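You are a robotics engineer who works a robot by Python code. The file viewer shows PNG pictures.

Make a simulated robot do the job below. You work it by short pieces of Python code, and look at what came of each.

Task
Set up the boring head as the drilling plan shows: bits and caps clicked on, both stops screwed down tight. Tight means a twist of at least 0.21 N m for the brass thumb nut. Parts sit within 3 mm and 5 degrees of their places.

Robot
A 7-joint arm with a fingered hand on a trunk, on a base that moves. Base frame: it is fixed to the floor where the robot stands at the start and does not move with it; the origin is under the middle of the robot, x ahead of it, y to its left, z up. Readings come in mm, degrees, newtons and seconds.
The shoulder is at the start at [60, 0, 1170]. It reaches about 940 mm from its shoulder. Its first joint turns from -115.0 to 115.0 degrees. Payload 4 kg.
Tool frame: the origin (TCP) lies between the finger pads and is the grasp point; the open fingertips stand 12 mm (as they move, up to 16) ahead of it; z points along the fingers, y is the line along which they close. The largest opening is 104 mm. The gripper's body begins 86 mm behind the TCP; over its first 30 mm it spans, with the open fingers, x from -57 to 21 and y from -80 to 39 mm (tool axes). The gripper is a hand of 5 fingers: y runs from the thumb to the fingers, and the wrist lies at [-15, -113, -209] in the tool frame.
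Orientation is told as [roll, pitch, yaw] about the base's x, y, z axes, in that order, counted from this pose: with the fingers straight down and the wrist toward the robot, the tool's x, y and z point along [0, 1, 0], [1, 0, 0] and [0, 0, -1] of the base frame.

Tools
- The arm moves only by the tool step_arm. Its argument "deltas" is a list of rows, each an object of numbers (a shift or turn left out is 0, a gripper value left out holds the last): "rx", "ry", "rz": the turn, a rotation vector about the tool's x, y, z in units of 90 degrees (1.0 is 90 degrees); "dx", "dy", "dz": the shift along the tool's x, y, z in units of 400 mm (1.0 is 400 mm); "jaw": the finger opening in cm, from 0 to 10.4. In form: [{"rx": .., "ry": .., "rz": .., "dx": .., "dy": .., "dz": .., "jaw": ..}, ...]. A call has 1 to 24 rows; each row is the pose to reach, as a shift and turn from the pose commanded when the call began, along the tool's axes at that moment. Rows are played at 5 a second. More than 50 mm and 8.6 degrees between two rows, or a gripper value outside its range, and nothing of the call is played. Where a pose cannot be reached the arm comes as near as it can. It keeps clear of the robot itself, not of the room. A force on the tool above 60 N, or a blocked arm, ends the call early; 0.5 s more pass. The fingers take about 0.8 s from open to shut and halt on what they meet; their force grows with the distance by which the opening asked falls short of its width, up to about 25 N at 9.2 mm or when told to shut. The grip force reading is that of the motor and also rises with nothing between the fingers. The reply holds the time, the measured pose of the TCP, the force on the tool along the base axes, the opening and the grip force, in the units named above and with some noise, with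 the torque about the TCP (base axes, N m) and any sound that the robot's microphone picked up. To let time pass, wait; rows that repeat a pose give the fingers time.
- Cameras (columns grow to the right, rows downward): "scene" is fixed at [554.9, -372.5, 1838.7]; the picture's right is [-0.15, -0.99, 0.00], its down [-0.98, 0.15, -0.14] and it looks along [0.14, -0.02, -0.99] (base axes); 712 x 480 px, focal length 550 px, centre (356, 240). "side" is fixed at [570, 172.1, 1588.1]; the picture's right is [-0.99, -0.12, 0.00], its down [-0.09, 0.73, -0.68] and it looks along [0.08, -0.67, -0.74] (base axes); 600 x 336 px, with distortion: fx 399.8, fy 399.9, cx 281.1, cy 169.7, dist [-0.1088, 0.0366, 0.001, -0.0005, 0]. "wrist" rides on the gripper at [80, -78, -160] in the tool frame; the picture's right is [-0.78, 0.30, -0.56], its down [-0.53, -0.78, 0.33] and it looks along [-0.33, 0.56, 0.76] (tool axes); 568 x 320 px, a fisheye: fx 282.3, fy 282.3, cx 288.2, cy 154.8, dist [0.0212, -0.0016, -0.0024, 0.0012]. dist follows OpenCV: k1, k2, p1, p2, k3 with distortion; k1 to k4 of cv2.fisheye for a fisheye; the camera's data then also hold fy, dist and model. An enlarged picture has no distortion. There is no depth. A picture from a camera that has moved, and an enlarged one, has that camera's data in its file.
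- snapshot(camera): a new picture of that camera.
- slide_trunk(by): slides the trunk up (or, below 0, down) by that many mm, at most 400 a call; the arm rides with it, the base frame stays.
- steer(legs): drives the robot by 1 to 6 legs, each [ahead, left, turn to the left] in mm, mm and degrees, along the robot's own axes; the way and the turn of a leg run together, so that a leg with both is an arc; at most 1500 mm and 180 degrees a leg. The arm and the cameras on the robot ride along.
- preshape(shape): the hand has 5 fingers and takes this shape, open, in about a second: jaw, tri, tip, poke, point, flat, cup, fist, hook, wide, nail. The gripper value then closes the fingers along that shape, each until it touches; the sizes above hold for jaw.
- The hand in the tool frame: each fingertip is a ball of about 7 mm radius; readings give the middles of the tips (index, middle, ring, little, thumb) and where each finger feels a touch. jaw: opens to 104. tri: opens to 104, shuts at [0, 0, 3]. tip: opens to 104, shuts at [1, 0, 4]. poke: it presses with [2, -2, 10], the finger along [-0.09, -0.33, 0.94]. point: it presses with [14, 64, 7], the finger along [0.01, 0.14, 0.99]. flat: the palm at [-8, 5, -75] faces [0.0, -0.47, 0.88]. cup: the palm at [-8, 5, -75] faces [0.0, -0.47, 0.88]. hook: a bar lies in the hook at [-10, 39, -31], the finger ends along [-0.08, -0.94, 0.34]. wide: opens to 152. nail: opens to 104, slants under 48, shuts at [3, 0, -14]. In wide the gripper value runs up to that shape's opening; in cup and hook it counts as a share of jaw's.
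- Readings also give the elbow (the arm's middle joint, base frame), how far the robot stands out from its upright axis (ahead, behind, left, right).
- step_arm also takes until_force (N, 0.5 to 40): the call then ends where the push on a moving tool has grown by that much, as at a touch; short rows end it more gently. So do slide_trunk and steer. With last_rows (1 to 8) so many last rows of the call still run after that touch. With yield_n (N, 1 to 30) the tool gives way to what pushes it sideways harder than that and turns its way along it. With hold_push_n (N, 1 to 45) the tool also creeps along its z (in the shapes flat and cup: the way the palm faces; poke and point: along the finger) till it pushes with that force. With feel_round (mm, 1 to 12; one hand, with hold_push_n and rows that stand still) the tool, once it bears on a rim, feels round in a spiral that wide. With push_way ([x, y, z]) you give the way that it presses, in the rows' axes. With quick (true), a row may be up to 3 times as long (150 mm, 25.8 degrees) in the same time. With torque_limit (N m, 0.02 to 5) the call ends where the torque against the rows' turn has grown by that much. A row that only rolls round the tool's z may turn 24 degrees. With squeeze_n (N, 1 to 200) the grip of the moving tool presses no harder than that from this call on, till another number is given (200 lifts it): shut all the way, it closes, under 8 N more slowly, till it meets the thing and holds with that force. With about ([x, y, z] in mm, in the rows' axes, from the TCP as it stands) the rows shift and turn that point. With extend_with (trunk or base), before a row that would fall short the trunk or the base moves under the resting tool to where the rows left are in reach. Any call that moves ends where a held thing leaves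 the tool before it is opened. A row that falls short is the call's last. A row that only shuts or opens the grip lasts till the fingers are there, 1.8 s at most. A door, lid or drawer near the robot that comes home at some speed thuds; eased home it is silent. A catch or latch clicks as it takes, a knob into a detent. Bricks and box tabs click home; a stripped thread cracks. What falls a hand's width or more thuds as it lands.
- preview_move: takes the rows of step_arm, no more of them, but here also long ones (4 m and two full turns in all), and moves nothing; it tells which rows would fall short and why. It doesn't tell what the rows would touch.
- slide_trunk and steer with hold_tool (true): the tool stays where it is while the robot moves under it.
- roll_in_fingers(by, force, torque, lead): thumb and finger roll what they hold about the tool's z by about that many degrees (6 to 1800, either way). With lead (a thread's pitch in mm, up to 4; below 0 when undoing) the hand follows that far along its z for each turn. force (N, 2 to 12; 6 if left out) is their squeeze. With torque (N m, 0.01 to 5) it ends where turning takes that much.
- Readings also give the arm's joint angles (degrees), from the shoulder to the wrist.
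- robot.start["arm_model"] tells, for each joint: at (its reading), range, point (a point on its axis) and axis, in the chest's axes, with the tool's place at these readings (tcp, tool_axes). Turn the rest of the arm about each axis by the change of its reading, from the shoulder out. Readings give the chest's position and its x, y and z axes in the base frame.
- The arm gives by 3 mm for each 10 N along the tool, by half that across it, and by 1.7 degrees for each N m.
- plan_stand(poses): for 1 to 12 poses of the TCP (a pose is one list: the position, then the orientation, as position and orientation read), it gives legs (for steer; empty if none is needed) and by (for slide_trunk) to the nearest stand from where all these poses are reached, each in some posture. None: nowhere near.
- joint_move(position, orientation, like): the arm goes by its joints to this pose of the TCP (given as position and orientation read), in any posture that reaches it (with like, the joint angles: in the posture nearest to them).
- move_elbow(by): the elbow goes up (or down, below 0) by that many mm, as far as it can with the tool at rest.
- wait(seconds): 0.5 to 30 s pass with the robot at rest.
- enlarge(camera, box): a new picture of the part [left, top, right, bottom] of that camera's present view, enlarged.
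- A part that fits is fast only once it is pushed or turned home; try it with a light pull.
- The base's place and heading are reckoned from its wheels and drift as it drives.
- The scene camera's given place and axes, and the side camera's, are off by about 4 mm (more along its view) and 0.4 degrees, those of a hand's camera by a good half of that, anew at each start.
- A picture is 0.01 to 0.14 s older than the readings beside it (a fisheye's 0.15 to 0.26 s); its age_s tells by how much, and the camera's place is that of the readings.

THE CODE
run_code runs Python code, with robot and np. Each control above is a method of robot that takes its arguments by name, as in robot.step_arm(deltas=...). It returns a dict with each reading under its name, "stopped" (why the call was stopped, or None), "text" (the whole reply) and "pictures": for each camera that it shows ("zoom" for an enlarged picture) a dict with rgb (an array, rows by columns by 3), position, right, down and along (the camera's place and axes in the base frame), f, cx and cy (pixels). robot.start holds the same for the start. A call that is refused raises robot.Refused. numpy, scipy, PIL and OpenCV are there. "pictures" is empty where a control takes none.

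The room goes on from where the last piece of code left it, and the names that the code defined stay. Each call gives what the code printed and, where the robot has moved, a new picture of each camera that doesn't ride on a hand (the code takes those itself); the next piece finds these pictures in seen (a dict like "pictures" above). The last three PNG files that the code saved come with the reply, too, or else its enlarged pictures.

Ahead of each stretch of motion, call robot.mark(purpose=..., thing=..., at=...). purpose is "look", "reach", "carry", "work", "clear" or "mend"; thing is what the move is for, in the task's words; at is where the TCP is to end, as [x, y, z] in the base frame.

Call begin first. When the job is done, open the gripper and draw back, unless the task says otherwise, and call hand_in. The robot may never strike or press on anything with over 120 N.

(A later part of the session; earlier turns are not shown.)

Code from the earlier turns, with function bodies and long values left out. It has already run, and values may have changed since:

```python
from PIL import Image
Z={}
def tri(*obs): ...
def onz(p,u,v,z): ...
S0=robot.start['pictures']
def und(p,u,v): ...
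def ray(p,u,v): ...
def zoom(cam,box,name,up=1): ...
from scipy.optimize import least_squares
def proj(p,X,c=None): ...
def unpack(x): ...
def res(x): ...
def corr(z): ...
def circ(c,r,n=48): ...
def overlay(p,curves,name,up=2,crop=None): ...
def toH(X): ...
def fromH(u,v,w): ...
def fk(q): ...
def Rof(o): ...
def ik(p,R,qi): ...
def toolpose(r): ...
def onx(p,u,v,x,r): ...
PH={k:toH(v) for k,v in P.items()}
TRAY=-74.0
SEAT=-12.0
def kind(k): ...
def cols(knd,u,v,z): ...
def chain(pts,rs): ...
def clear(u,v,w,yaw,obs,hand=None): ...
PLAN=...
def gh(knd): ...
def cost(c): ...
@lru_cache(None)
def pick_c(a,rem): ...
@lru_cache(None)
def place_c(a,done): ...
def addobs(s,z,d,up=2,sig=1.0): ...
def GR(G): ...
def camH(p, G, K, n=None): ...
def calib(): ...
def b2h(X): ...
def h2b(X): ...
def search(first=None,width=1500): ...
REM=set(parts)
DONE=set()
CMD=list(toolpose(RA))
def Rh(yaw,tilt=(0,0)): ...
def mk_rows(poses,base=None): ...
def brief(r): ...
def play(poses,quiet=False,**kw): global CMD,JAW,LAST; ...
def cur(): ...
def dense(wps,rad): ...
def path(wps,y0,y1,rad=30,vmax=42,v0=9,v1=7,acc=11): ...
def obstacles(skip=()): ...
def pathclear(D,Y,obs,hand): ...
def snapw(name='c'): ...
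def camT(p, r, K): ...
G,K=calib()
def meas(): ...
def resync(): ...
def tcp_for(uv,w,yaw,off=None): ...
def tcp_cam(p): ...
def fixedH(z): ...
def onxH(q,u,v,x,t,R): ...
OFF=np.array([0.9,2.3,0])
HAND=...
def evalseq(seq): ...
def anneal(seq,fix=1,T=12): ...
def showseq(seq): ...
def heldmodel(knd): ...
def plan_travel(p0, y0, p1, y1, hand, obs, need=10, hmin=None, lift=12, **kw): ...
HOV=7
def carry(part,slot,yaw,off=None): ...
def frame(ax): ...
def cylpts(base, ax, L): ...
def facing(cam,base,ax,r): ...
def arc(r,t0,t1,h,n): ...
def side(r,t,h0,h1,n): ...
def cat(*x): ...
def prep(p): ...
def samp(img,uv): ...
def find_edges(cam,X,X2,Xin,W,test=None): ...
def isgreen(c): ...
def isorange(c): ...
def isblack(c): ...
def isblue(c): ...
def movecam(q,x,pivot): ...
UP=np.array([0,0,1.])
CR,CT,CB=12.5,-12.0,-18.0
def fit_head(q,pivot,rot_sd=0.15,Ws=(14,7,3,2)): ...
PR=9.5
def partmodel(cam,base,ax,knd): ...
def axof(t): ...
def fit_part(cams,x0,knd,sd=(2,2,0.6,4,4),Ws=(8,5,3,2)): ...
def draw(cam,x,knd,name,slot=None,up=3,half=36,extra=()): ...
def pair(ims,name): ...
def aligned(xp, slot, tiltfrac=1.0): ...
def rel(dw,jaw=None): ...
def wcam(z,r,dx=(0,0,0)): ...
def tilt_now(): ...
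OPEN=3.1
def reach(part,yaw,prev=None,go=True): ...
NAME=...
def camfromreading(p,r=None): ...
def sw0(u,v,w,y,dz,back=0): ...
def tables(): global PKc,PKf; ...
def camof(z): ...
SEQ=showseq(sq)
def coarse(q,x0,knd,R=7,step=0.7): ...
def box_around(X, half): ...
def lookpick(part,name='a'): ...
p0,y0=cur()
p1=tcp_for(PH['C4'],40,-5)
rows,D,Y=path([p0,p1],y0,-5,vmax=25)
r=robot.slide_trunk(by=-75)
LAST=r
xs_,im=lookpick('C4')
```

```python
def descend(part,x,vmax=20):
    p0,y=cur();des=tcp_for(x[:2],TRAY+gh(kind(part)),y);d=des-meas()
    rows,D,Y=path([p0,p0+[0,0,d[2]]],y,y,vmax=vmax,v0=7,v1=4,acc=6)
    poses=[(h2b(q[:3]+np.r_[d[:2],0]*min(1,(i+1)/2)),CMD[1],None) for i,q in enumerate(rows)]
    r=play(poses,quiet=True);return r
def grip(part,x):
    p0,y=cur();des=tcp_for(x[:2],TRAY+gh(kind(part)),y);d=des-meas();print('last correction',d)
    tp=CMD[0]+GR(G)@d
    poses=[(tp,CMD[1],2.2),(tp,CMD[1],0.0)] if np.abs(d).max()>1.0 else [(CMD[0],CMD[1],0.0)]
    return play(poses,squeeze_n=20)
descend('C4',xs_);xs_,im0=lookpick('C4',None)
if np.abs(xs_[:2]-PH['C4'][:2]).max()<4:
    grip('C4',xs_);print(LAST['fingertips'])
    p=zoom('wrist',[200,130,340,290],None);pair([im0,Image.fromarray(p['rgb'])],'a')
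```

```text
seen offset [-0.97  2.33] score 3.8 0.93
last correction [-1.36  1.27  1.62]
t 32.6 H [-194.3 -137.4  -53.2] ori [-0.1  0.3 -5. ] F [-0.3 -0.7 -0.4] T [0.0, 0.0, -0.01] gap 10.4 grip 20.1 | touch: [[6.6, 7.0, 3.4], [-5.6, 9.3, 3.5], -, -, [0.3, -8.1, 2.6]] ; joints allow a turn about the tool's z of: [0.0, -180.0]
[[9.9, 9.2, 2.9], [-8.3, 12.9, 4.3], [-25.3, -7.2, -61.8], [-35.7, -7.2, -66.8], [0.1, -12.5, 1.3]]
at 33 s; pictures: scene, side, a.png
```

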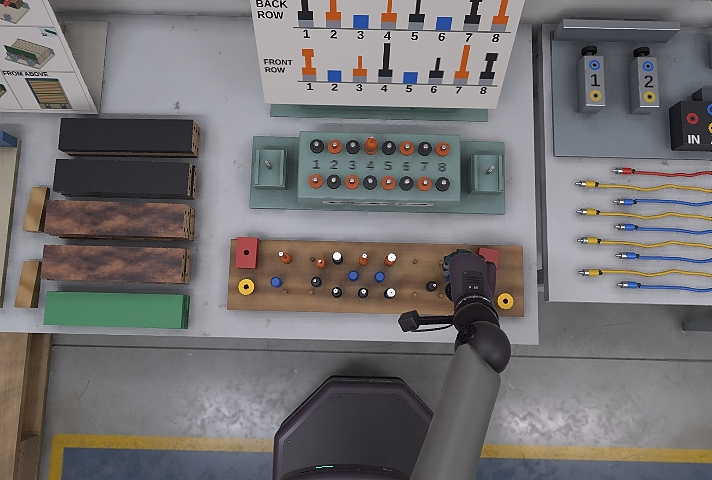

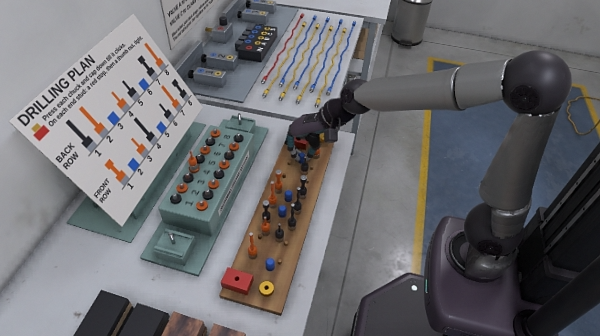

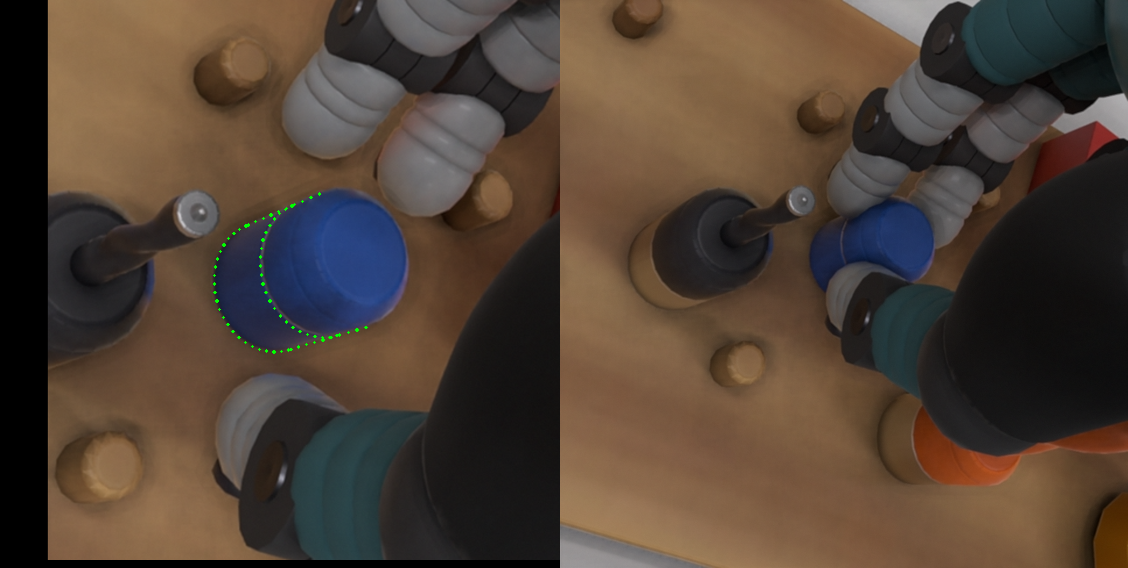

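```python
def plan_travel(p0,y0,p1,y1,hand,obs,need=20,lift0=15,lift1=15,**kw):
    c0=min(clear(*p0,y0,obs,hand).min(),need);c1=min(clear(*p1,y1,obs,hand).min(),need)
    cand=[]
    for ha in np.arange(p0[2]+lift0,150,7):
        for hb in np.arange(p1[2]+lift1,150,7):
            cand.append((ha-p0[2]+hb-p1[2]+np.hypot(np.hypot(*(p1-p0)[:2]),ha-hb),ha,hb))
    for L,ha,hb in sorted(cand):
        rows,D,Y=path([p0,[*p0[:2],ha],[*p1[:2],hb],p1],y0,y1,rad=[min(28,(ha-p0[2])*.5),min(28,(hb-p1[2])*.5)],**kw)
        Ds,Ys=D[::4],Y[::4];da=np.hypot(*(Ds-p0)[:,:2].T);db=np.hypot(*(Ds-p1)[:,:2].T)
        req=np.minimum(np.minimum(c0-1+3*da,c1-1+3*db),need);ok=True;cm=99
        for d,y,rq in zip(Ds,Ys,req):
            c=clear(*d,y,obs,hand).min();cm=min(cm,c)
            if c<rq: ok=False;break
        if ok: return L,rows,ha,hb,cm
def heldmodel(knd):
    g=gh(knd);return np.array([[OFF[0],OFF[1],z,9.5] for z in np.linspace(g-7,g-20,4)])
def check(poses):
    pv=robot.preview_move(deltas=mk_rows(poses))['text']
    if not pv.startswith('every row is in reach'): raise RuntimeError(pv)
SLOTNAME=lambda s:('back' if s[0]=='B' else 'front')+' spindle '+s[1]
def carry(part,slot,yaw):
    knd=kind(part);REM.discard(part);p0,y0=cur();p1=tcp_for(PH[slot],gh(knd)+HOV,yaw,np.array([0.5,1.2,0]))
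    obs=[o for o in obstacles(skip=[slot]) if np.hypot(o[0]-p0[0],o[1]-p0[1])>8]
    L,rows,ha,hb,c=plan_travel(p0,y0,p1,yaw,np.r_[HAND,heldmodel(knd)],obs,lift0=35,lift1=20,v0=5,v1=4,acc=8,vmax=36)
    print('carry',part,slot,'heights',round(ha),round(hb),'clear',round(c,1),'rows',len(rows))
    poses=[(h2b(q[:3]),Rh(q[3]),None) for q in rows];check(poses)
    robot.mark(purpose='carry',thing=NAME[knd]+' to '+SLOTNAME(slot),at=[float(x) for x in h2b([*p1[:2],SEAT+gh(knd)])])
    r=play(poses);print('err',meas()-p1,r['joint angles'])
def sidebox(X,half=(42,34)):
    q=dict(S0['side']);d=np.array([q['right'],q['down'],q['along']])@(fromH(*X)-q['position']);x=d[:2]/d[2];r2=x@x
    c=np.array([281.1,169.7])+399.8*x*(1-0.1088*r2+0.0366*r2*r2);return [c[0]-half[0],c[1]-half[1],c[0]+half[0],c[1]+half[1]]
def coarse_held(cams,x0,knd):
    # search over base shift and tilt, about the grip point
    best=None;C=[]
    for du in np.arange(-3,3.1,1):
        for dv in np.arange(-3,3.1,1):
            for tu in np.arange(-6,6.1,1.5):
                for tv in np.arange(-6,6.1,1.5): C.append(x0+[du,dv,0,tu,tv])
    C=np.array(C);s=np.zeros(len(C))
    for q in cams:
        img=prep(q);L,dL=partmodel(q,x0[:3],axof(x0[3:]),knd);X=cylpts(x0[:3],axof(x0[3:]),L);uv=proj(q,X)
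        t=proj(q,cylpts(x0[:3],axof(x0[3:]),L+dL))-uv;t/=np.linalg.norm(t,axis=1)[:,None];n=np.stack([t[:,1],-t[:,0]],1)
        D=(C-x0)[:,None,:3]+np.concatenate([np.radians((C-x0)[:,None,3:])*L[None,:,2:3],np.zeros((len(C),len(L),1))],2)
        U=proj(q,X[None]+D);w=max(1.5,0.55*q['f']/np.linalg.norm(q['position']-x0[:3]))
        s+=np.minimum(np.linalg.norm(samp(img,U+w*n)-samp(img,U-w*n),axis=2),30).mean(1)
    return C[s.argmax()]
_pm=partmodel
def partmodel(cam,base,ax,knd):
    if knd!='C': return _pm(cam,base,ax,knd)
    tf,hw=facing(cam,base,ax,PR)
    return cat(arc(PR,tf-hw,tf+hw,0.3,24),side(PR,tf-hw,1,20,10),side(PR,tf+hw,1,20,10),arc(PR,tf-hw,tf+hw,13.5,24),arc(8.6,tf+hw+.3,tf+2*np.pi-hw-.3,23.3,20))
def coarse(q,x0,knd,R=7,step=0.7):
    img=prep(q);L,dL=partmodel(q,x0[:3],axof(x0[3:]),knd)
    X=cylpts(x0[:3],axof(x0[3:]),L);uv=proj(q,X);t=proj(q,cylpts(x0[:3],axof(x0[3:]),L+dL))-uv;t/=np.linalg.norm(t,axis=1)[:,None];n=np.stack([t[:,1],-t[:,0]],1)
    g=np.arange(-R,R+.01,step);D=np.array([(a,b,0) for a in g for b in g]);U=proj(q,X[None]+D[:,None])
    s=np.minimum(np.linalg.norm(samp(img,U+2*n)-samp(img,U-2*n),axis=2),35).mean(1)
    i=s.argmax();x=np.array(x0,float);x[:3]+=D[i];return x,s[i]/np.median(s)
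def lookheld(part,slot,name='a',use_side=True):
    global QV,QS
    knd=kind(part);Z['v']=zoom('wrist',[180,110,360,310],None);q0_=camfromreading(Z['v'])
    QV,x,info,e=fit_head(q0_,meas(),rot_sd=0.25,Ws=(16,8,3,2))
    Z['sv']=zoom('side',sidebox(PH[slot]+[0,0,25]),None);QS=fixedH('sv');QS['position']=QS['position']+[0.0,-0.3,-0.7]
    _,y=cur();t=meas()+x[:3];x0=np.r_[t+Rof([0,0,y])@[0.5,1.0,gh(knd)],0,0]
    cams=[QV,QS] if use_side else [QV]
    x1=coarse_held(cams,x0,knd);xp,g=fit_part(cams,x1,knd,sd=(2,2,1,3,3),Ws=(3,2,2))
    print('cam shift',x[:3],info,'| part',xp,'good',round(g,2),'| to slot',PH[slot][:2]-xp[:2],'expected base height',round(x0[2],1))
    pair([draw(c,xp,knd,None,slot,half=36 if knd[-1] in 'CS' else 52) for c in (QV,QS)],name);return xp
carry('C4','F5',0)
xp=lookheld('C4','F5')
```

```text
carry C4 F5 heights 3 48 clear 4.2 rows 11
t 35.5 H [-33.4 -17.3  29.5] ori [ 0.1  0.  -0.3] F [ 0.1 -0.7 -0.4] T [0.02, -0.02, 0.03] gap 10.6 grip 19.9 | touch: [[6.8, 7.1, 2.7], [-5.8, 9.2, 2.6], -, -, [-0.3, -8.3, 3.1]] ; joints allow a turn about the tool's z of: [110.0, -100.0]
err [-0.19 -0.84  1.01] [-5.6, 26.4, -13.3, 75.9, 13.2, 41.8, -11.4]
cam shift [-1.02  1.69 -0.48] (123, 0.23, 0.23) | part [-34.61 -15.37   8.52   1.57   0.54] good 0.95 | to slot [ 2.59 -0.63] expected base height 7.5
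at 35 s; pictures: scene, side, a.png
```

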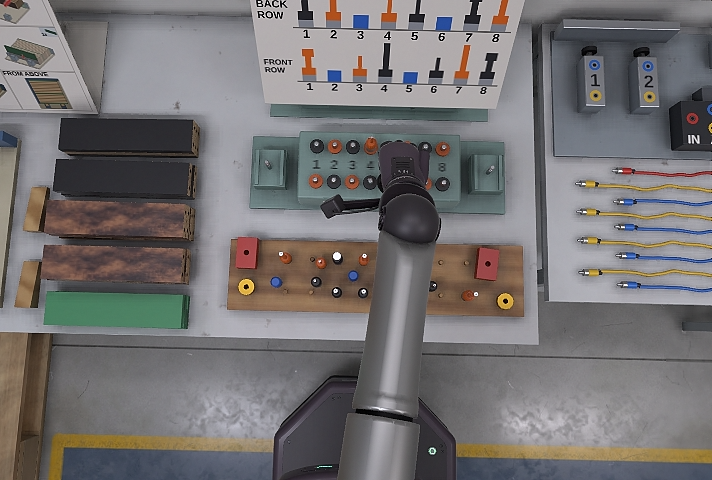

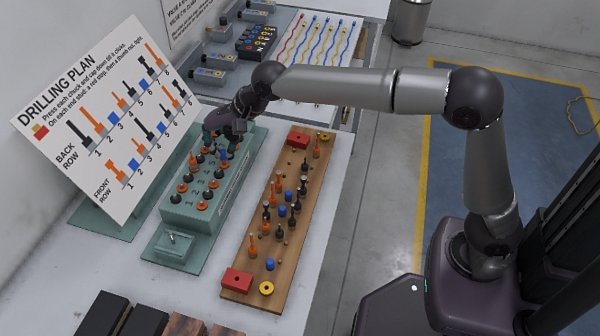

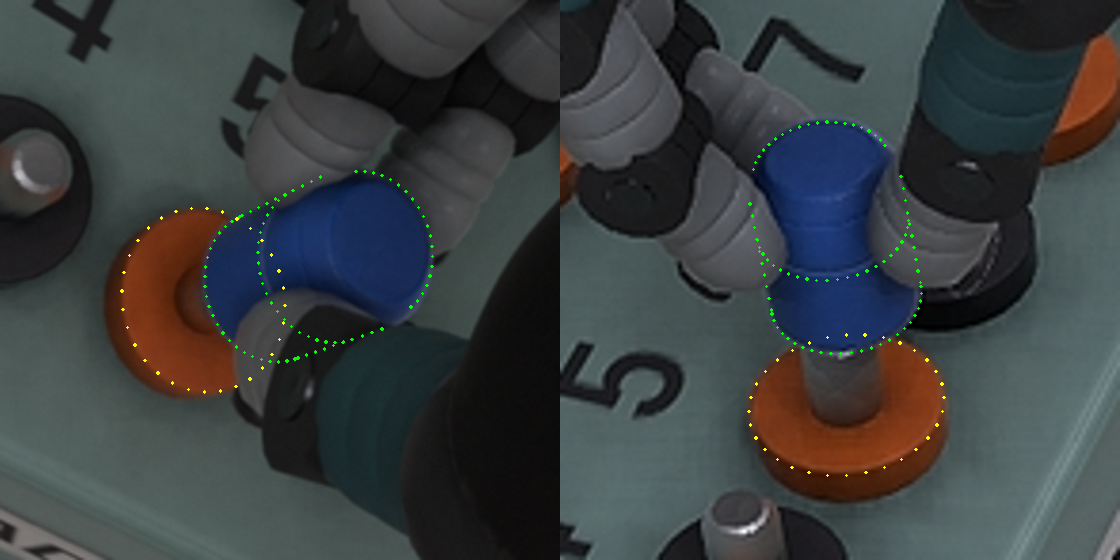

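```python
def press(part,slot,xp,deep=-20):
    knd=kind(part);fa=aligned(xp,slot);w0=meas()[2]-xp[2]
    robot.mark(purpose='work',thing='press '+NAME[knd]+' onto '+SLOTNAME(slot),at=[float(x) for x in fa(SEAT)[0]])
    r=play([fa(xp[2]-2,0.8),fa(3),fa(0),fa(-4),fa(-8),fa(-12),fa(-16),fa(deep)],until_force=22)
    base=meas()[2]-w0;print('base height',round(base,1))
    return ('snap' in r['text'] or 'click' in r['text']),base
def pull(part,slot):
    robot.mark(purpose='work',thing='light pull on the '+NAME[kind(part)],at=[float(x) for x in LAST['position']])
    w=meas()[2];Fz=LAST['force'][2];up=max(Fz,0)/1.35+3.3
    r=play([rel(up*0.6),rel(up)]);rise=meas()[2]-w;print('rise',round(rise,1))
    ok=r['force'][2]<-1.5 and rise<3.5
    if ok: DONE.add(slot)
    return ok
ok,b=press('C4','F5',xp)
if ok: print(pull('C4','F5'))
def after(slot,name='a'):
    a=zoom('wrist',[200,130,340,290],None);b=zoom('side',sidebox(PH[slot]+[0,0,10]),None);pair([Image.fromarray(a['rgb']),Image.fromarray(b['rgb'])],name)
after('F5')
```

```text
t 37.5 H [-30.7 -18.1   8.8] ori [ 0.6 -1.7 -0.3] F [-5.3  0.2 13.2] T [0.02, 0.07, -0.01] gap 9.5 grip 20.1 | touch: [[8.3, 6.4, 3.9], [-6.2, 8.3, 2.7], -, -, [0.4, -9.0, 2.8]] ; joints allow a turn about the tool's z of: [110.0, -100.0] ; heard: snap
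base height -12.2
t 38.3 H [-31.2 -17.9   8.7] ori [ 0.5 -1.  -0.4] F [-4.6  0.8 -4.8] T [0.03, 0.03, -0.01] gap 9.5 grip 20.3 | touch: [[7.2, 5.0, 4.0], [-5.6, 8.3, 2.8], -, -, [0.0, -8.6, 3.2]] ; joints allow a turn about the tool's z of: [110.0, -100.0]
rise -0.1
True
at 38 s; pictures: scene, side, a.png
```

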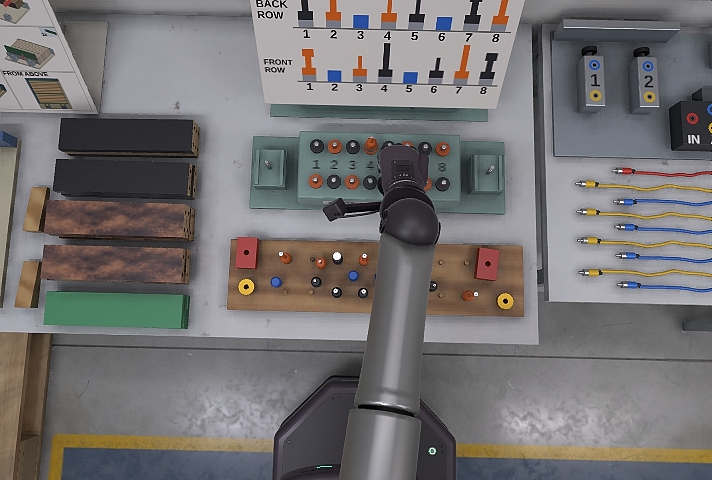

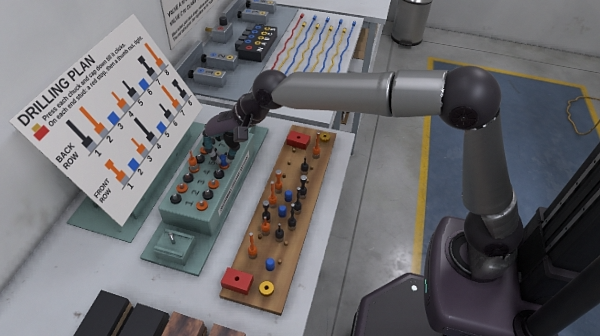

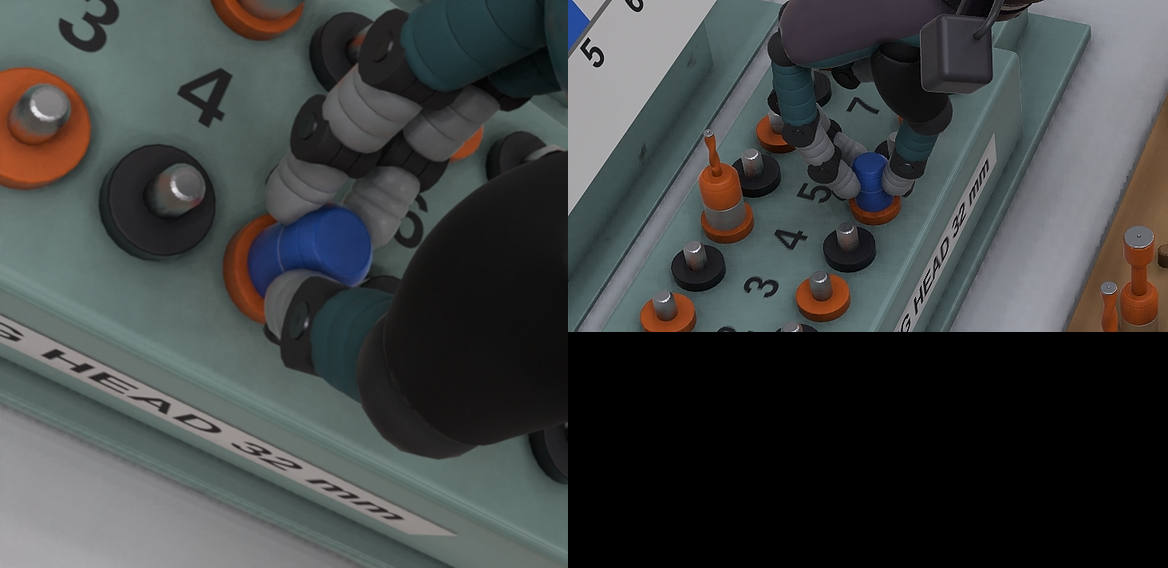

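```python
def reach(part,yaw,prev=None):
    knd=kind(part);p0,y0=cur();t0=tilt_now();obs=obstacles()
    w=max(TRAY+gh(knd)+15,-30)
    while clear(*tcp_for(PH[part],w,yaw),yaw,obs).min()<15: w+=2
    p1=tcp_for(PH[part],w,yaw)
    L,rows,ha,hb,c=plan_travel(p0,y0,p1,yaw,HAND,obs,lift0=25,lift1=16,v0=6,v1=4,acc=8,vmax=38)
    print('reach',part,'hover',round(w),'heights',round(ha),round(hb),'clear',round(c,1),'rows',len(rows))
    poses=[(h2b(q[:3]),Rh(q[3],t0*(1-q[4])),None) for q in rows];check(poses)
    if prev:
        robot.mark(purpose='clear',thing=prev,at=[float(x) for x in CMD[0]])
        play([(CMD[0],CMD[1],OPEN)],quiet=True)
    robot.mark(purpose='reach',thing=NAME[knd],at=[float(x) for x in h2b([*p1[:2],TRAY+gh(knd)])])
    r=play(poses);print('err',meas()-p1,r['joint angles'])
def fetch(part,yaw,prev):
    reach(part,yaw,prev)
    x,im0=lookpick(part,'b')
    assert np.abs(x[:2]-PH[part][:2]).max()<4.5
    descend(part,x);x,im1=lookpick(part,None);pair([im0,im1],'b')
    assert np.abs(x[:2]-PH[part][:2]).max()<4.5 and abs(LAST['force'][2])<2.5
    r=grip(part,x);assert 5<r['finger_gap']<15 and r['grip_force']>8
def nxt(prev):
    part,(py,_),slot,(sy,_)=[s for s in SEQ if s[2] not in DONE][0]
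    fetch(part,py,prev);carry(part,slot,sy);return part,slot,lookheld(part,slot)
part,slot,xp=nxt('blue cap')
```

```text
reach KS2 hover -2 heights 52 14 clear 5.7 rows 11
t 42.8 H [-213.5 -101.3   -1.7] ori [ 0.   0.2 -0.3] F [0.1 0.1 0.2] T [-0.02, -0.02, -0.03] gap 33.7 grip 0.2 | joints allow a turn about the tool's z of: [10.0, -150.0]
err [-0.75 -1.11  0.31] [6.4, 2.6, -13.9, 110.6, 22.9, 33.8, -35.4]
seen offset [-0.48 -0.14] score 3.7 0.96
seen offset [ 2.6  -1.99] score 3.6 0.84
last correction [ 2.53 -4.19 -2.31]
t 45.8 H [-209.4 -102.1  -47.7] ori [ 0.   0.2 -0.3] F [-0.5 -0.6 -0.2] T [0.03, -0.01, 0.05] gap 13.9 grip 14.7 | touch: [[7.5, 10.0, 3.7], [-5.6, 8.0, 3.2], -, -, [0.7, -6.9, 2.1]] ; joints allow a turn about the tool's z of: [0.0, -180.0]
carry KS2 F6 heights -15 54 clear 9.1 rows 11
t 48.6 H [-32.  -47.5  35.1] ori [ 0.   0.2 -0.3] F [ 0.2 -0.1 -1.1] T [0.01, 0.0, -0.01] gap 12.0 grip 16.4 | touch: [[7.1, 10.0, 4.0], [-5.7, 8.4, 5.0], -, -, [1.0, -6.7, 1.9]] ; joints allow a turn about the tool's z of: [110.0, -90.0]
err [1.26 0.97 1.1 ] [-1.6, 27.1, -12.8, 73.8, 15.3, 43.8, -15.5]
cam shift [-0.38  1.13  0.44] (108, 0.18, 0.18) | part [-32.27 -42.4   10.65   3.18   0.61] good 0.74 | to slot [ 0.25 -5.6 ] expected base height 8.5
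at 49 s; pictures: scene, side, b.png, a.png
```

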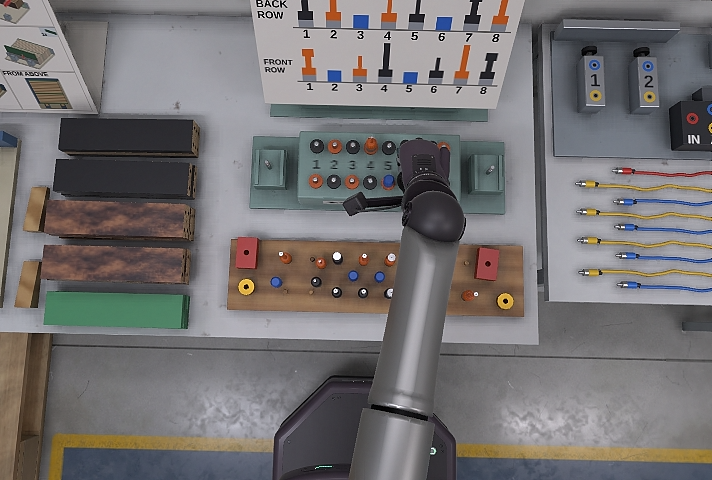

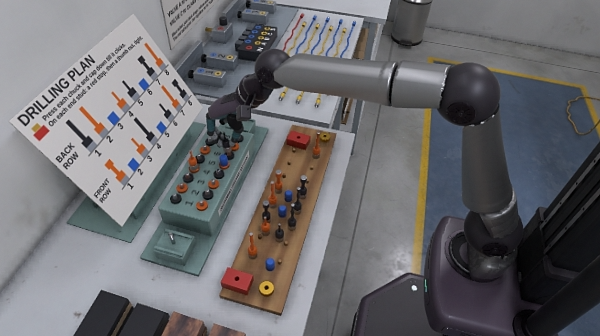

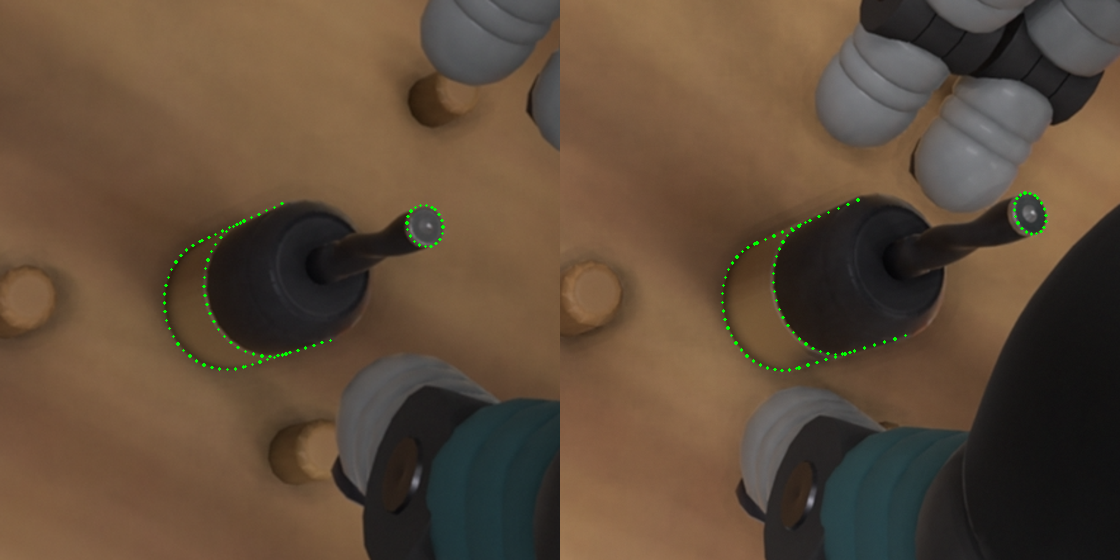

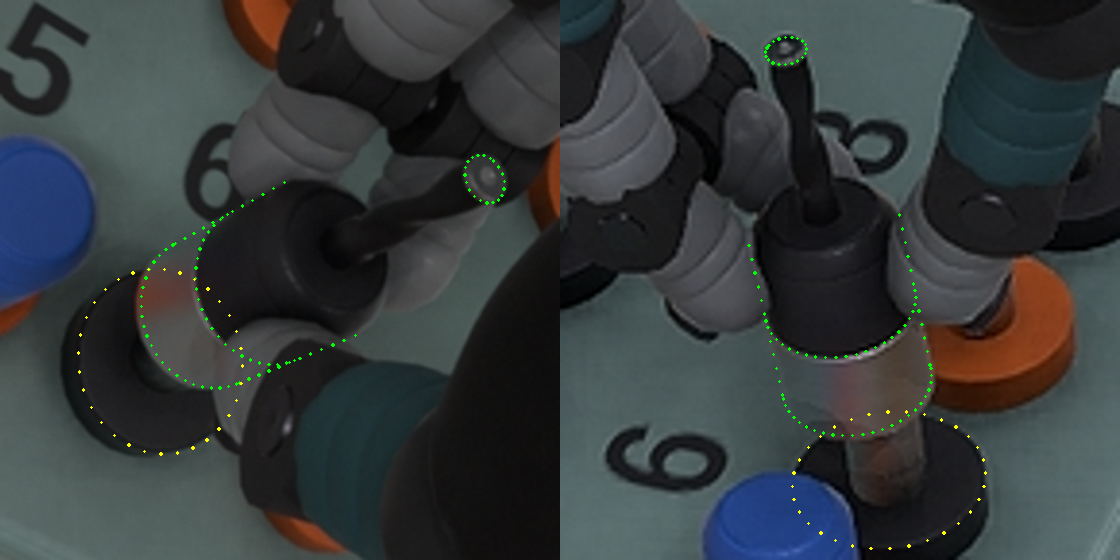

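```python
for nm,cams in (('wrist',[QV]),('side',[QS]),('both',[QV,QS])):
    for z in (8.5,10):
        x0=np.r_[xp[:2],z,xp[3:]];x0[:2]+=np.array([0.4,-0.6])*(xp[2]-z)
        print(nm,z,*fit_part(cams,x0,'KS',sd=(3,3,0.1,3,3),Ws=(4,3,2)))
cs=[circ([*PH[s][:2],h],r) for s in PLAN for h,r in((CT,CR),(0,3.5))]
overlay(QV,cs,'a',2);overlay(QS,cs,'b',2)
print(QV['position'],camfromreading(Z['v'])['position'],camH(Z['v'],G,K)['position'])
```

```text
wrist 8.5 [-31.94 -42.98   8.5    4.65  -0.42] 0.8048780487804879
wrist 10 [-32.08 -42.44  10.     3.67   0.03] 0.9361702127659575
side 8.5 [-32.13 -43.82   8.5    4.32  -0.61] 0.8472222222222222
side 10 [-32.53 -43.06  10.     4.1    0.48] 0.85
both 8.5 [-32.63 -42.6   10.63   3.7    0.66] 0.8586956521739131
both 10 [-32.71 -42.47  10.69   3.86   0.51] 0.845360824742268
[-109.97   34.14  195.93] [-110.     33.31  195.14] [-110.23   32.58  195.61]
at 49 s; pictures: a.png, b.png
```

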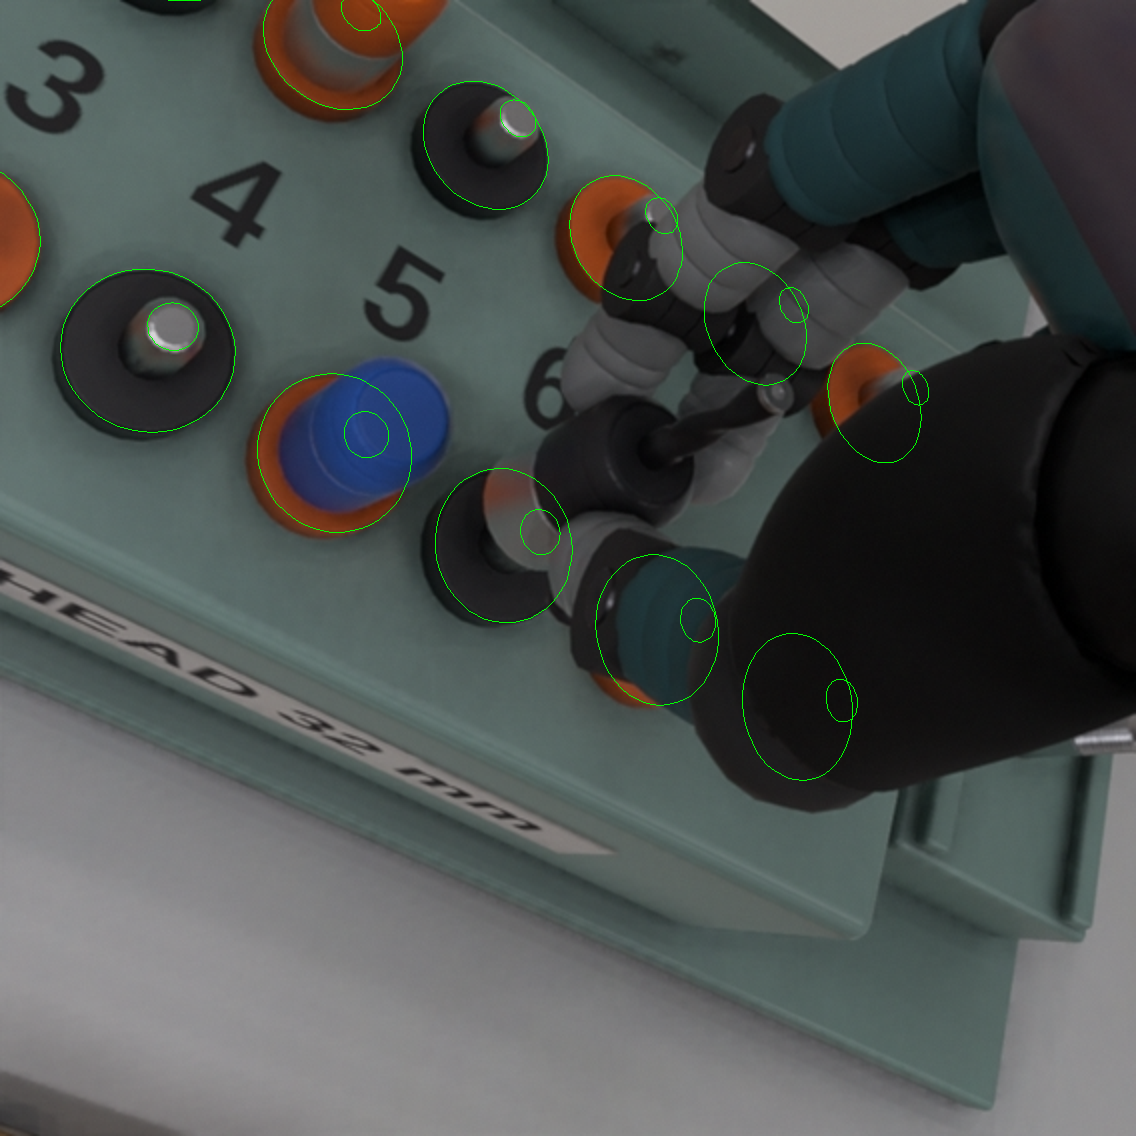

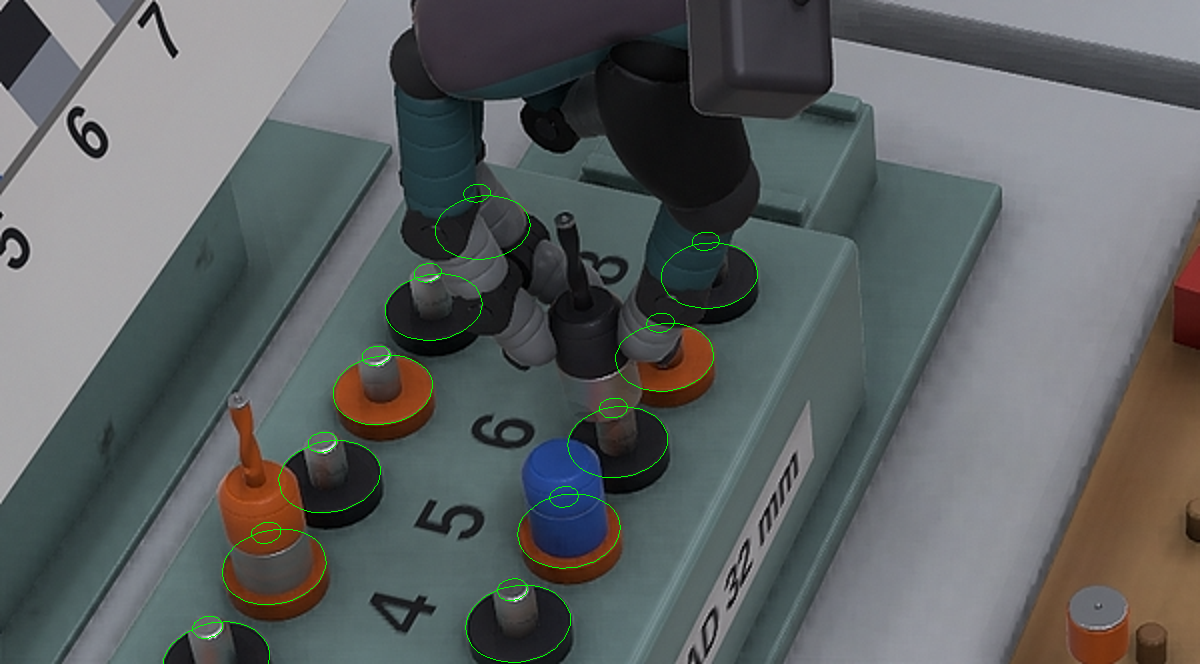

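```python
xp=np.array([-32.4,-42.7,10.3,3.7,0.4])
def press(part,slot,xp,deep=-20):
    knd=kind(part);fa=aligned(xp,slot);w0=meas()[2]-xp[2]
    robot.mark(purpose='work',thing='press '+NAME[knd]+' onto '+SLOTNAME(slot),at=[float(x) for x in fa(SEAT)[0]])
    first=[fa(max(xp[2]-2,4.5),0.8),fa(3)] if np.hypot(*(PH[slot][:2]-xp[:2]))<3 else [fa(xp[2]-1.5,0.55),fa(max(xp[2]-4,4)),fa(2.5)]
    r=play(first+[fa(0),fa(-4),fa(-8),fa(-12),fa(-16),fa(deep)],until_force=22)
    base=meas()[2]-w0;print('base height',round(base,1))
    return ('snap' in r['text'] or 'click' in r['text']),base
def seat(part,slot,xp):
    ok,b=press(part,slot,xp)
    if not ok: after(slot,'c');raise RuntimeError('no click')
    if not pull(part,slot): after(slot,'c');raise RuntimeError('pull freed it?')
seat(part,slot,xp);after(slot)
```

```text
t 50.9 H [-32.6 -51.9  11.6] ori [ 0.5 -3.8 -0.5] F [ 0.4  0.5 11.6] T [-0.01, -0.02, 0.0] gap 12.1 grip 20.1 | touch: [[7.5, 9.8, 2.7], [-5.4, 6.2, 4.8], -, -, [0.3, -7.1, 2.2]] ; joints allow a turn about the tool's z of: [120.0, -100.0] ; heard: snap
base height -13.2
t 51.5 H [-33.1 -54.1  14.1] ori [ 0.4 -3.2 -0.2] F [ 1.7 -1.  -2.9] T [-0.03, -0.01, 0.03] gap 10.7 grip 19.9 | touch: [[6.1, 10.4, 4.5], [-5.0, 7.2, 6.8], -, -, [1.3, -7.1, 1.7]] ; joints allow a turn about the tool's z of: [120.0, -100.0]
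rise 2.5
at 52 s; pictures: scene, side, a.png
```

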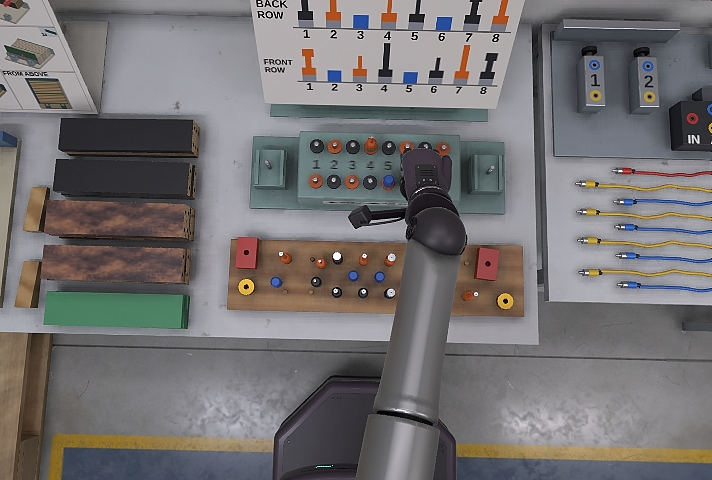

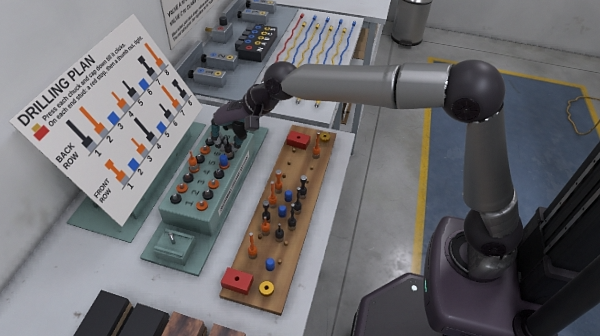

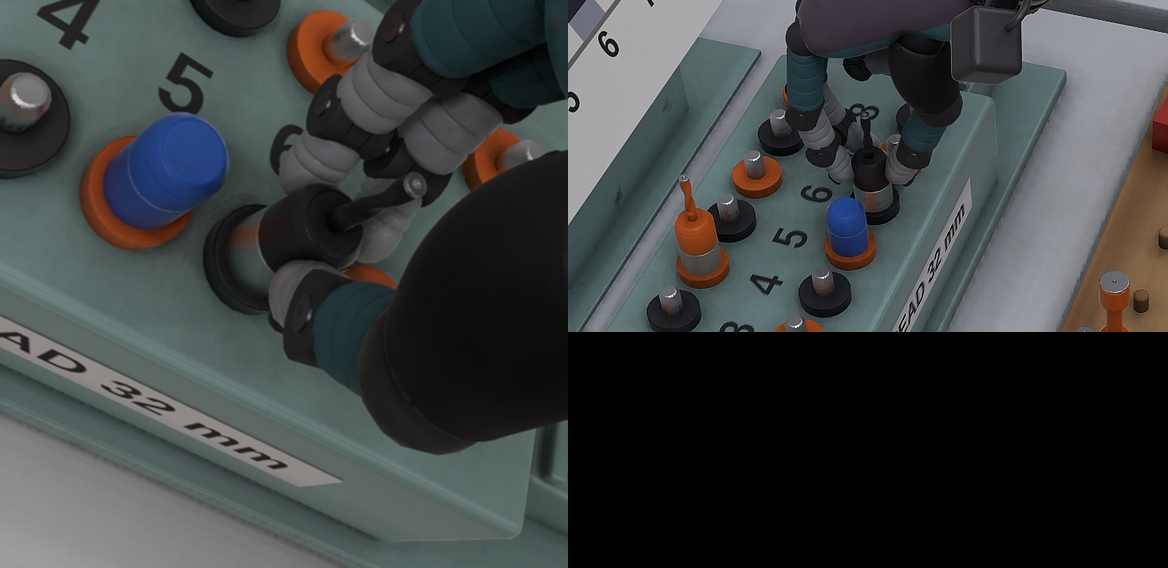

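```python
ALLPEGS=[(u,47*(3.5-i)) for u in(-165.4,-225.4) for i in range(8)]
def freepegs(): return [p for p in ALLPEGS if all(np.hypot(PH[k][0]-p[0],PH[k][1]-p[1])>3 for k in REM)]
def fit_tray(q,x0,pivot,Ws=(5,3,2)):
    prep(q);x=np.r_[x0,0,0,0.]
    for W in Ws:
        c=movecam(q,x,pivot);E=[]
        items=[(np.r_[PH[k][:2],TRAY],kind(k)) for k in REM]+[(np.r_[p,TRAY],'peg') for p in freepegs()]
        for b,knd in items:
            d=b-c['position']
            if d@c['along']<0.5*np.linalg.norm(d): continue
            if knd=='peg':
                tf,hw=facing(c,b,UP,4);L,dL=cat(arc(4,tf-hw,tf+hw,0.2,12),side(4,tf-hw,1,8,4),side(4,tf+hw,1,8,4))
            else: L,dL=partmodel(c,b,UP,knd)
            X=cylpts(b,UP,L);e,n,ok,w=find_edges(c,X,cylpts(b,UP,L+dL),cylpts(b,UP,L*[0,1,1]),W);E.append((X[ok],e[ok],n[ok],w[ok]))
        X,e,n,w=[np.concatenate(a) for a in zip(*E)]
        f=lambda x: np.r_[((proj(movecam(q,x,pivot),X)-e)*n).sum(1)*w/0.8,x[:3]/1.0,x[3:]/0.1]
        s=least_squares(f,x,loss='cauchy',f_scale=1.5);x=s.x
    return movecam(q,x,pivot),x,(len(X),round(float(np.mean(abs(s.fun)<1)),2))
def lookpick(part,name='b'):
    global VIS
    knd=kind(part);x0=np.r_[PH[part][:2],TRAY,0,0]
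    p=zoom('wrist',box_around(x0[:3]+[0,0,15],105),None);q=camfromreading(p)
    x1,sc=coarse(q,x0,knd);qv,x,info=fit_tray(q,(x0-x1)[:3],meas())
    VIS=meas()+x[:3]
    xx,g=fit_part([qv],x0,knd,sd=(1,1,0.1,0.1,0.1),Ws=(3,2))
    print('vis-reading',x[:3],'vis-cmd',VIS-b2h(CMD[0]),info,'score',round(sc,1),'part off',(xx-x0)[:2],round(g,2))
    assert np.abs(x[:3]).max()<5 and np.abs((xx-x0)[:2]).max()<2
    im=draw(qv,xx,knd,None,half=45 if knd[-1] in 'CS' else 55)
    if name: im.save(name+'.png')
    return xx,im
def descend(part,x,vmax=20):
    p0,y=cur();des=tcp_for(x[:2],TRAY+gh(kind(part)),y);d=des-VIS
    rows,D,Y=path([p0,p0+[0,0,d[2]]],y,y,vmax=vmax,v0=7,v1=4,acc=6)
    poses=[(h2b(q[:3]+np.r_[d[:2],0]*min(1,(i+1)/2)),CMD[1],None) for i,q in enumerate(rows)]
    return play(poses,quiet=True)
def grip(part,x):
    p0,y=cur();des=tcp_for(x[:2],TRAY+gh(kind(part)),y);d=des-VIS;print('last correction',d)
    tp=CMD[0]+GR(G)@d
    poses=[(tp,CMD[1],2.4),(tp,CMD[1],0.0)] if np.abs(d).max()>1.2 else [(CMD[0],CMD[1],0.0)]
    return play(poses,squeeze_n=20)
OFF=np.array([1.2,2.0,0])
part,slot,xp=nxt('short black bit')
```

```text
reach OW hover 16 heights 90 32 clear 3.5 rows 10
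t 55.2 H [-166.8  -22.9   16.8] ori [ 0.3  0.3 25. ] F [-0.1 -0.7 -0.3] T [0.0, -0.03, 0.0] gap 33.0 grip 0.0 | joints allow a turn about the tool's z of: [170.0, -110.0]
err [-0.26  2.66  0.81] [8.8, 9.6, -4.1, 99.6, 32.7, 45.1, -56.1]
vis-reading [-1.02  0.09  0.14] vis-cmd [-1.28  2.75  0.95] (425, 0.9) score 2.5 part off [-0.08 -0.01] 0.86
vis-reading [-0.24  0.15  0.49] vis-cmd [0.49 0.9  1.74] (280, 0.88) score 2.7 part off [ 0.16 -0.08] 0.8
last correction [-1.52  1.78 -0.79]
t 58.7 H [-166.9  -24.4  -47.5] ori [ 0.3  0.3 24.9] F [ 0.4 -0.2  0.6] T [-0.01, -0.01, 0.01] gap 11.0 grip 15.8 | touch: [[6.4, 8.4, 4.3], [-6.0, 9.9, 4.3], -, -, [0.1, -8.1, 2.6]] ; joints allow a turn about the tool's z of: [20.0, -150.0]
carry OW F1 heights 28 54 clear 10.9 rows 12
t 62.0 H [-32.3 111.5  35.1] ori [ 0.   0.4 -0. ] F [ 0.1  0.6 -1.5] T [-0.02, -0.01, -0.02] gap 10.5 grip 19.6 | touch: [[5.5, 7.9, 3.5], [-6.1, 9.8, 3.7], -, -, [-0.6, -8.4, 1.6]] ; joints allow a turn about the tool's z of: [90.0, -100.0]
err [0.97 0.02 1.06] [-19.7, 27.9, -13.1, 72.7, 0.6, 43.6, 9.5]
cam shift [-1.72  1.29 -0.96] (65, 0.07, 0.01) | part [-33.16 112.57   7.46   1.78  -1.87] good 0.89 | to slot [ 1.13 -0.57] expected base height 7.1
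at 62 s; pictures: scene, side, b.png, a.png
```

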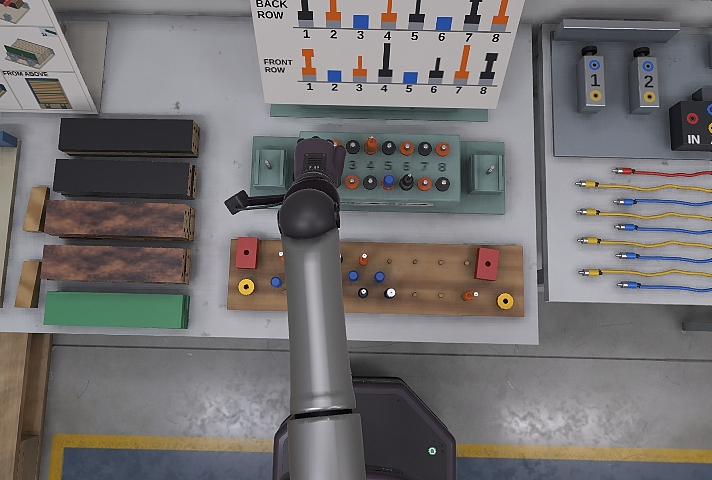

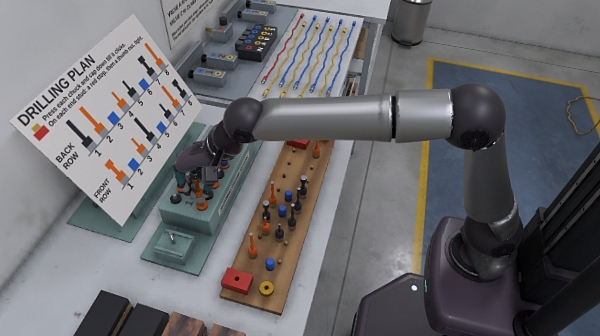

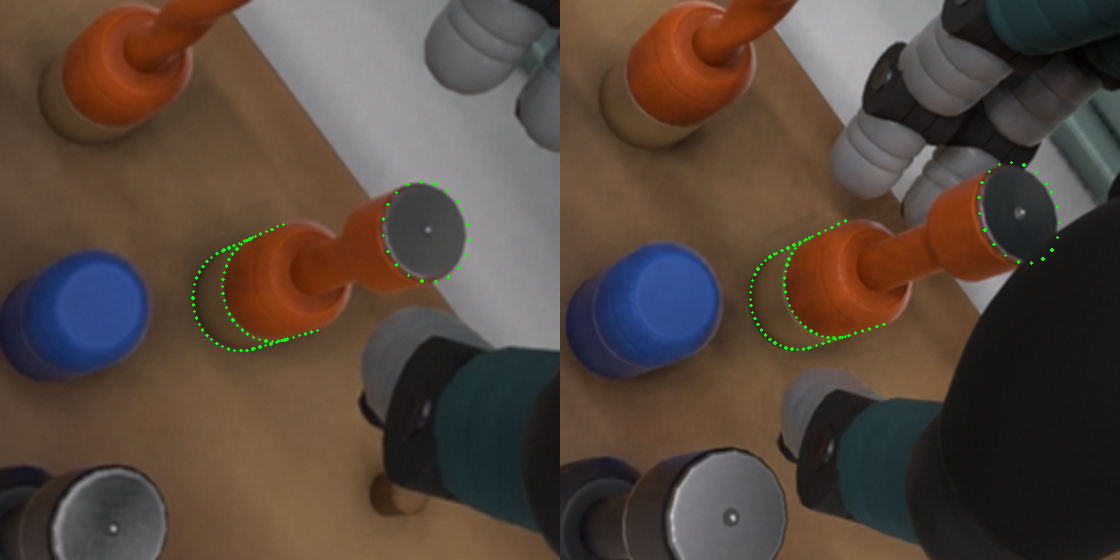

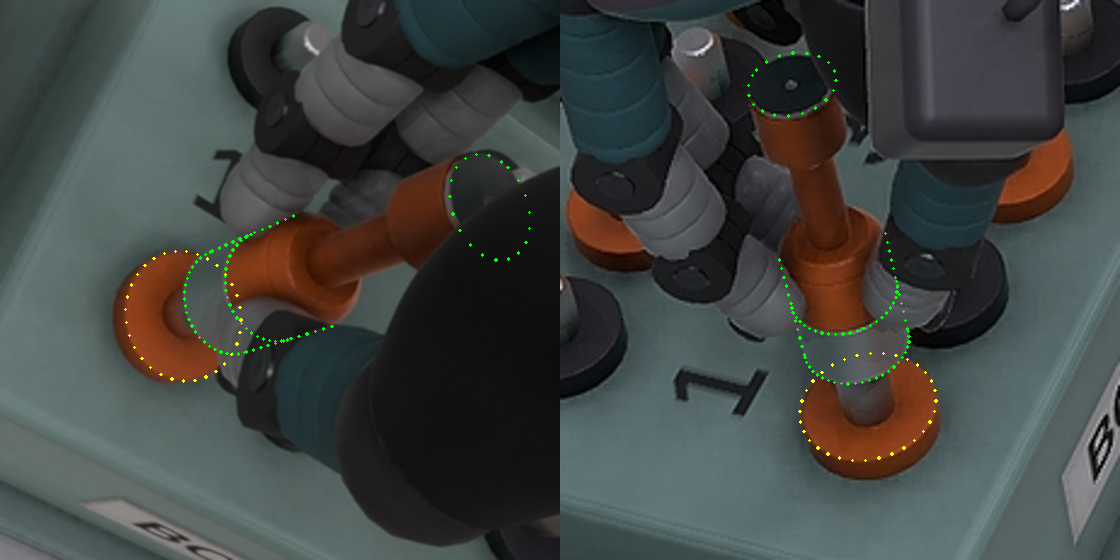

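```python
seat(part,slot,xp)
part,slot,xp=nxt(NAME[kind(part)])
```

```text
t 64.2 H [-31.6 111.7  13.3] ori [-1.9 -2.  -0. ] F [ 0.5 -0.1  9.3] T [-0.01, -0.02, 0.02] gap 10.9 grip 20.1 | touch: [[5.4, 6.8, 2.8], [-5.9, 9.2, 4.8], -, -, [-0.5, -8.4, 3.5]] ; joints allow a turn about the tool's z of: [100.0, -110.0] ; heard: snap
base height -14.3
t 65.0 H [-32.7 110.9  14. ] ori [-1.9 -1.4 -0. ] F [ 0.6  0.5 -6.3] T [0.01, -0.02, -0.01] gap 10.4 grip 19.7 | touch: [[6.1, 7.7, 3.3], [-5.8, 9.0, 3.8], -, -, [0.4, -7.8, 2.8]] ; joints allow a turn about the tool's z of: [100.0, -110.0]
rise 0.7
reach OL2 hover 28 heights 98 51 clear 6.3 rows 11
t 69.9 H [-165.2   22.3   30.7] ori [0.2 0.3 9.6] F [0.  0.4 0.2] T [0.01, -0.01, -0.01] gap 32.6 grip 0.1 | joints allow a turn about the tool's z of: [150.0, -130.0]
err [2.05 0.44 2.72] [-10.1, 5.8, -12.8, 101.6, 14.7, 37.3, -21.1]
vis-reading [-1.37 -0.47  1.39] vis-cmd [ 0.68 -0.03  4.11] (465, 0.9) score 2.7 part off [0.07 0.11] 0.8
vis-reading [ 0.7  -0.39  0.15] vis-cmd [-1.03 -0.29  0.09] (313, 0.88) score 2.1 part off [0.01 0.08] 0.76
last correction [1.65 0.24 4.02]
t 73.3 H [-166.3   21.7  -46.7] ori [0.2 0.3 9.6] F [1.1 0.5 0.3] T [0.01, -0.01, 0.01] gap 12.9 grip 13.8 | touch: [[5.5, 8.2, 3.9], [-6.6, 9.1, 4.1], -, -, [-0.1, -7.6, 2.1]] ; joints allow a turn about the tool's z of: [0.0, -170.0]
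carry OL2 F7 heights 2 103 clear 6.7 rows 12
t 76.3 H [-34.7 -82.5  34.6] ori [ 0.2  0.3 -0. ] F [-0.6 -0.  -0.3] T [0.0, -0.01, 0.0] gap 12.2 grip 19.9 | touch: [[5.8, 6.0, 2.5], [-6.4, 8.7, 3.9], -, -, [0.4, -8.2, 1.8]] ; joints allow a turn about the tool's z of: [110.0, -90.0]
err [-1.45 -2.    0.59] [-0.2, 28.0, -16.9, 72.9, 21.9, 45.5, -23.1]
cam shift [-0.03  1.71  0.59] (94, 0.16, 0.16) | part [-34.28 -79.93   8.31   1.37  -3.48] good 0.93 | to slot [ 2.26 -0.07] expected base height 8.2
at 76 s; pictures: scene, side, b.png, a.png
```

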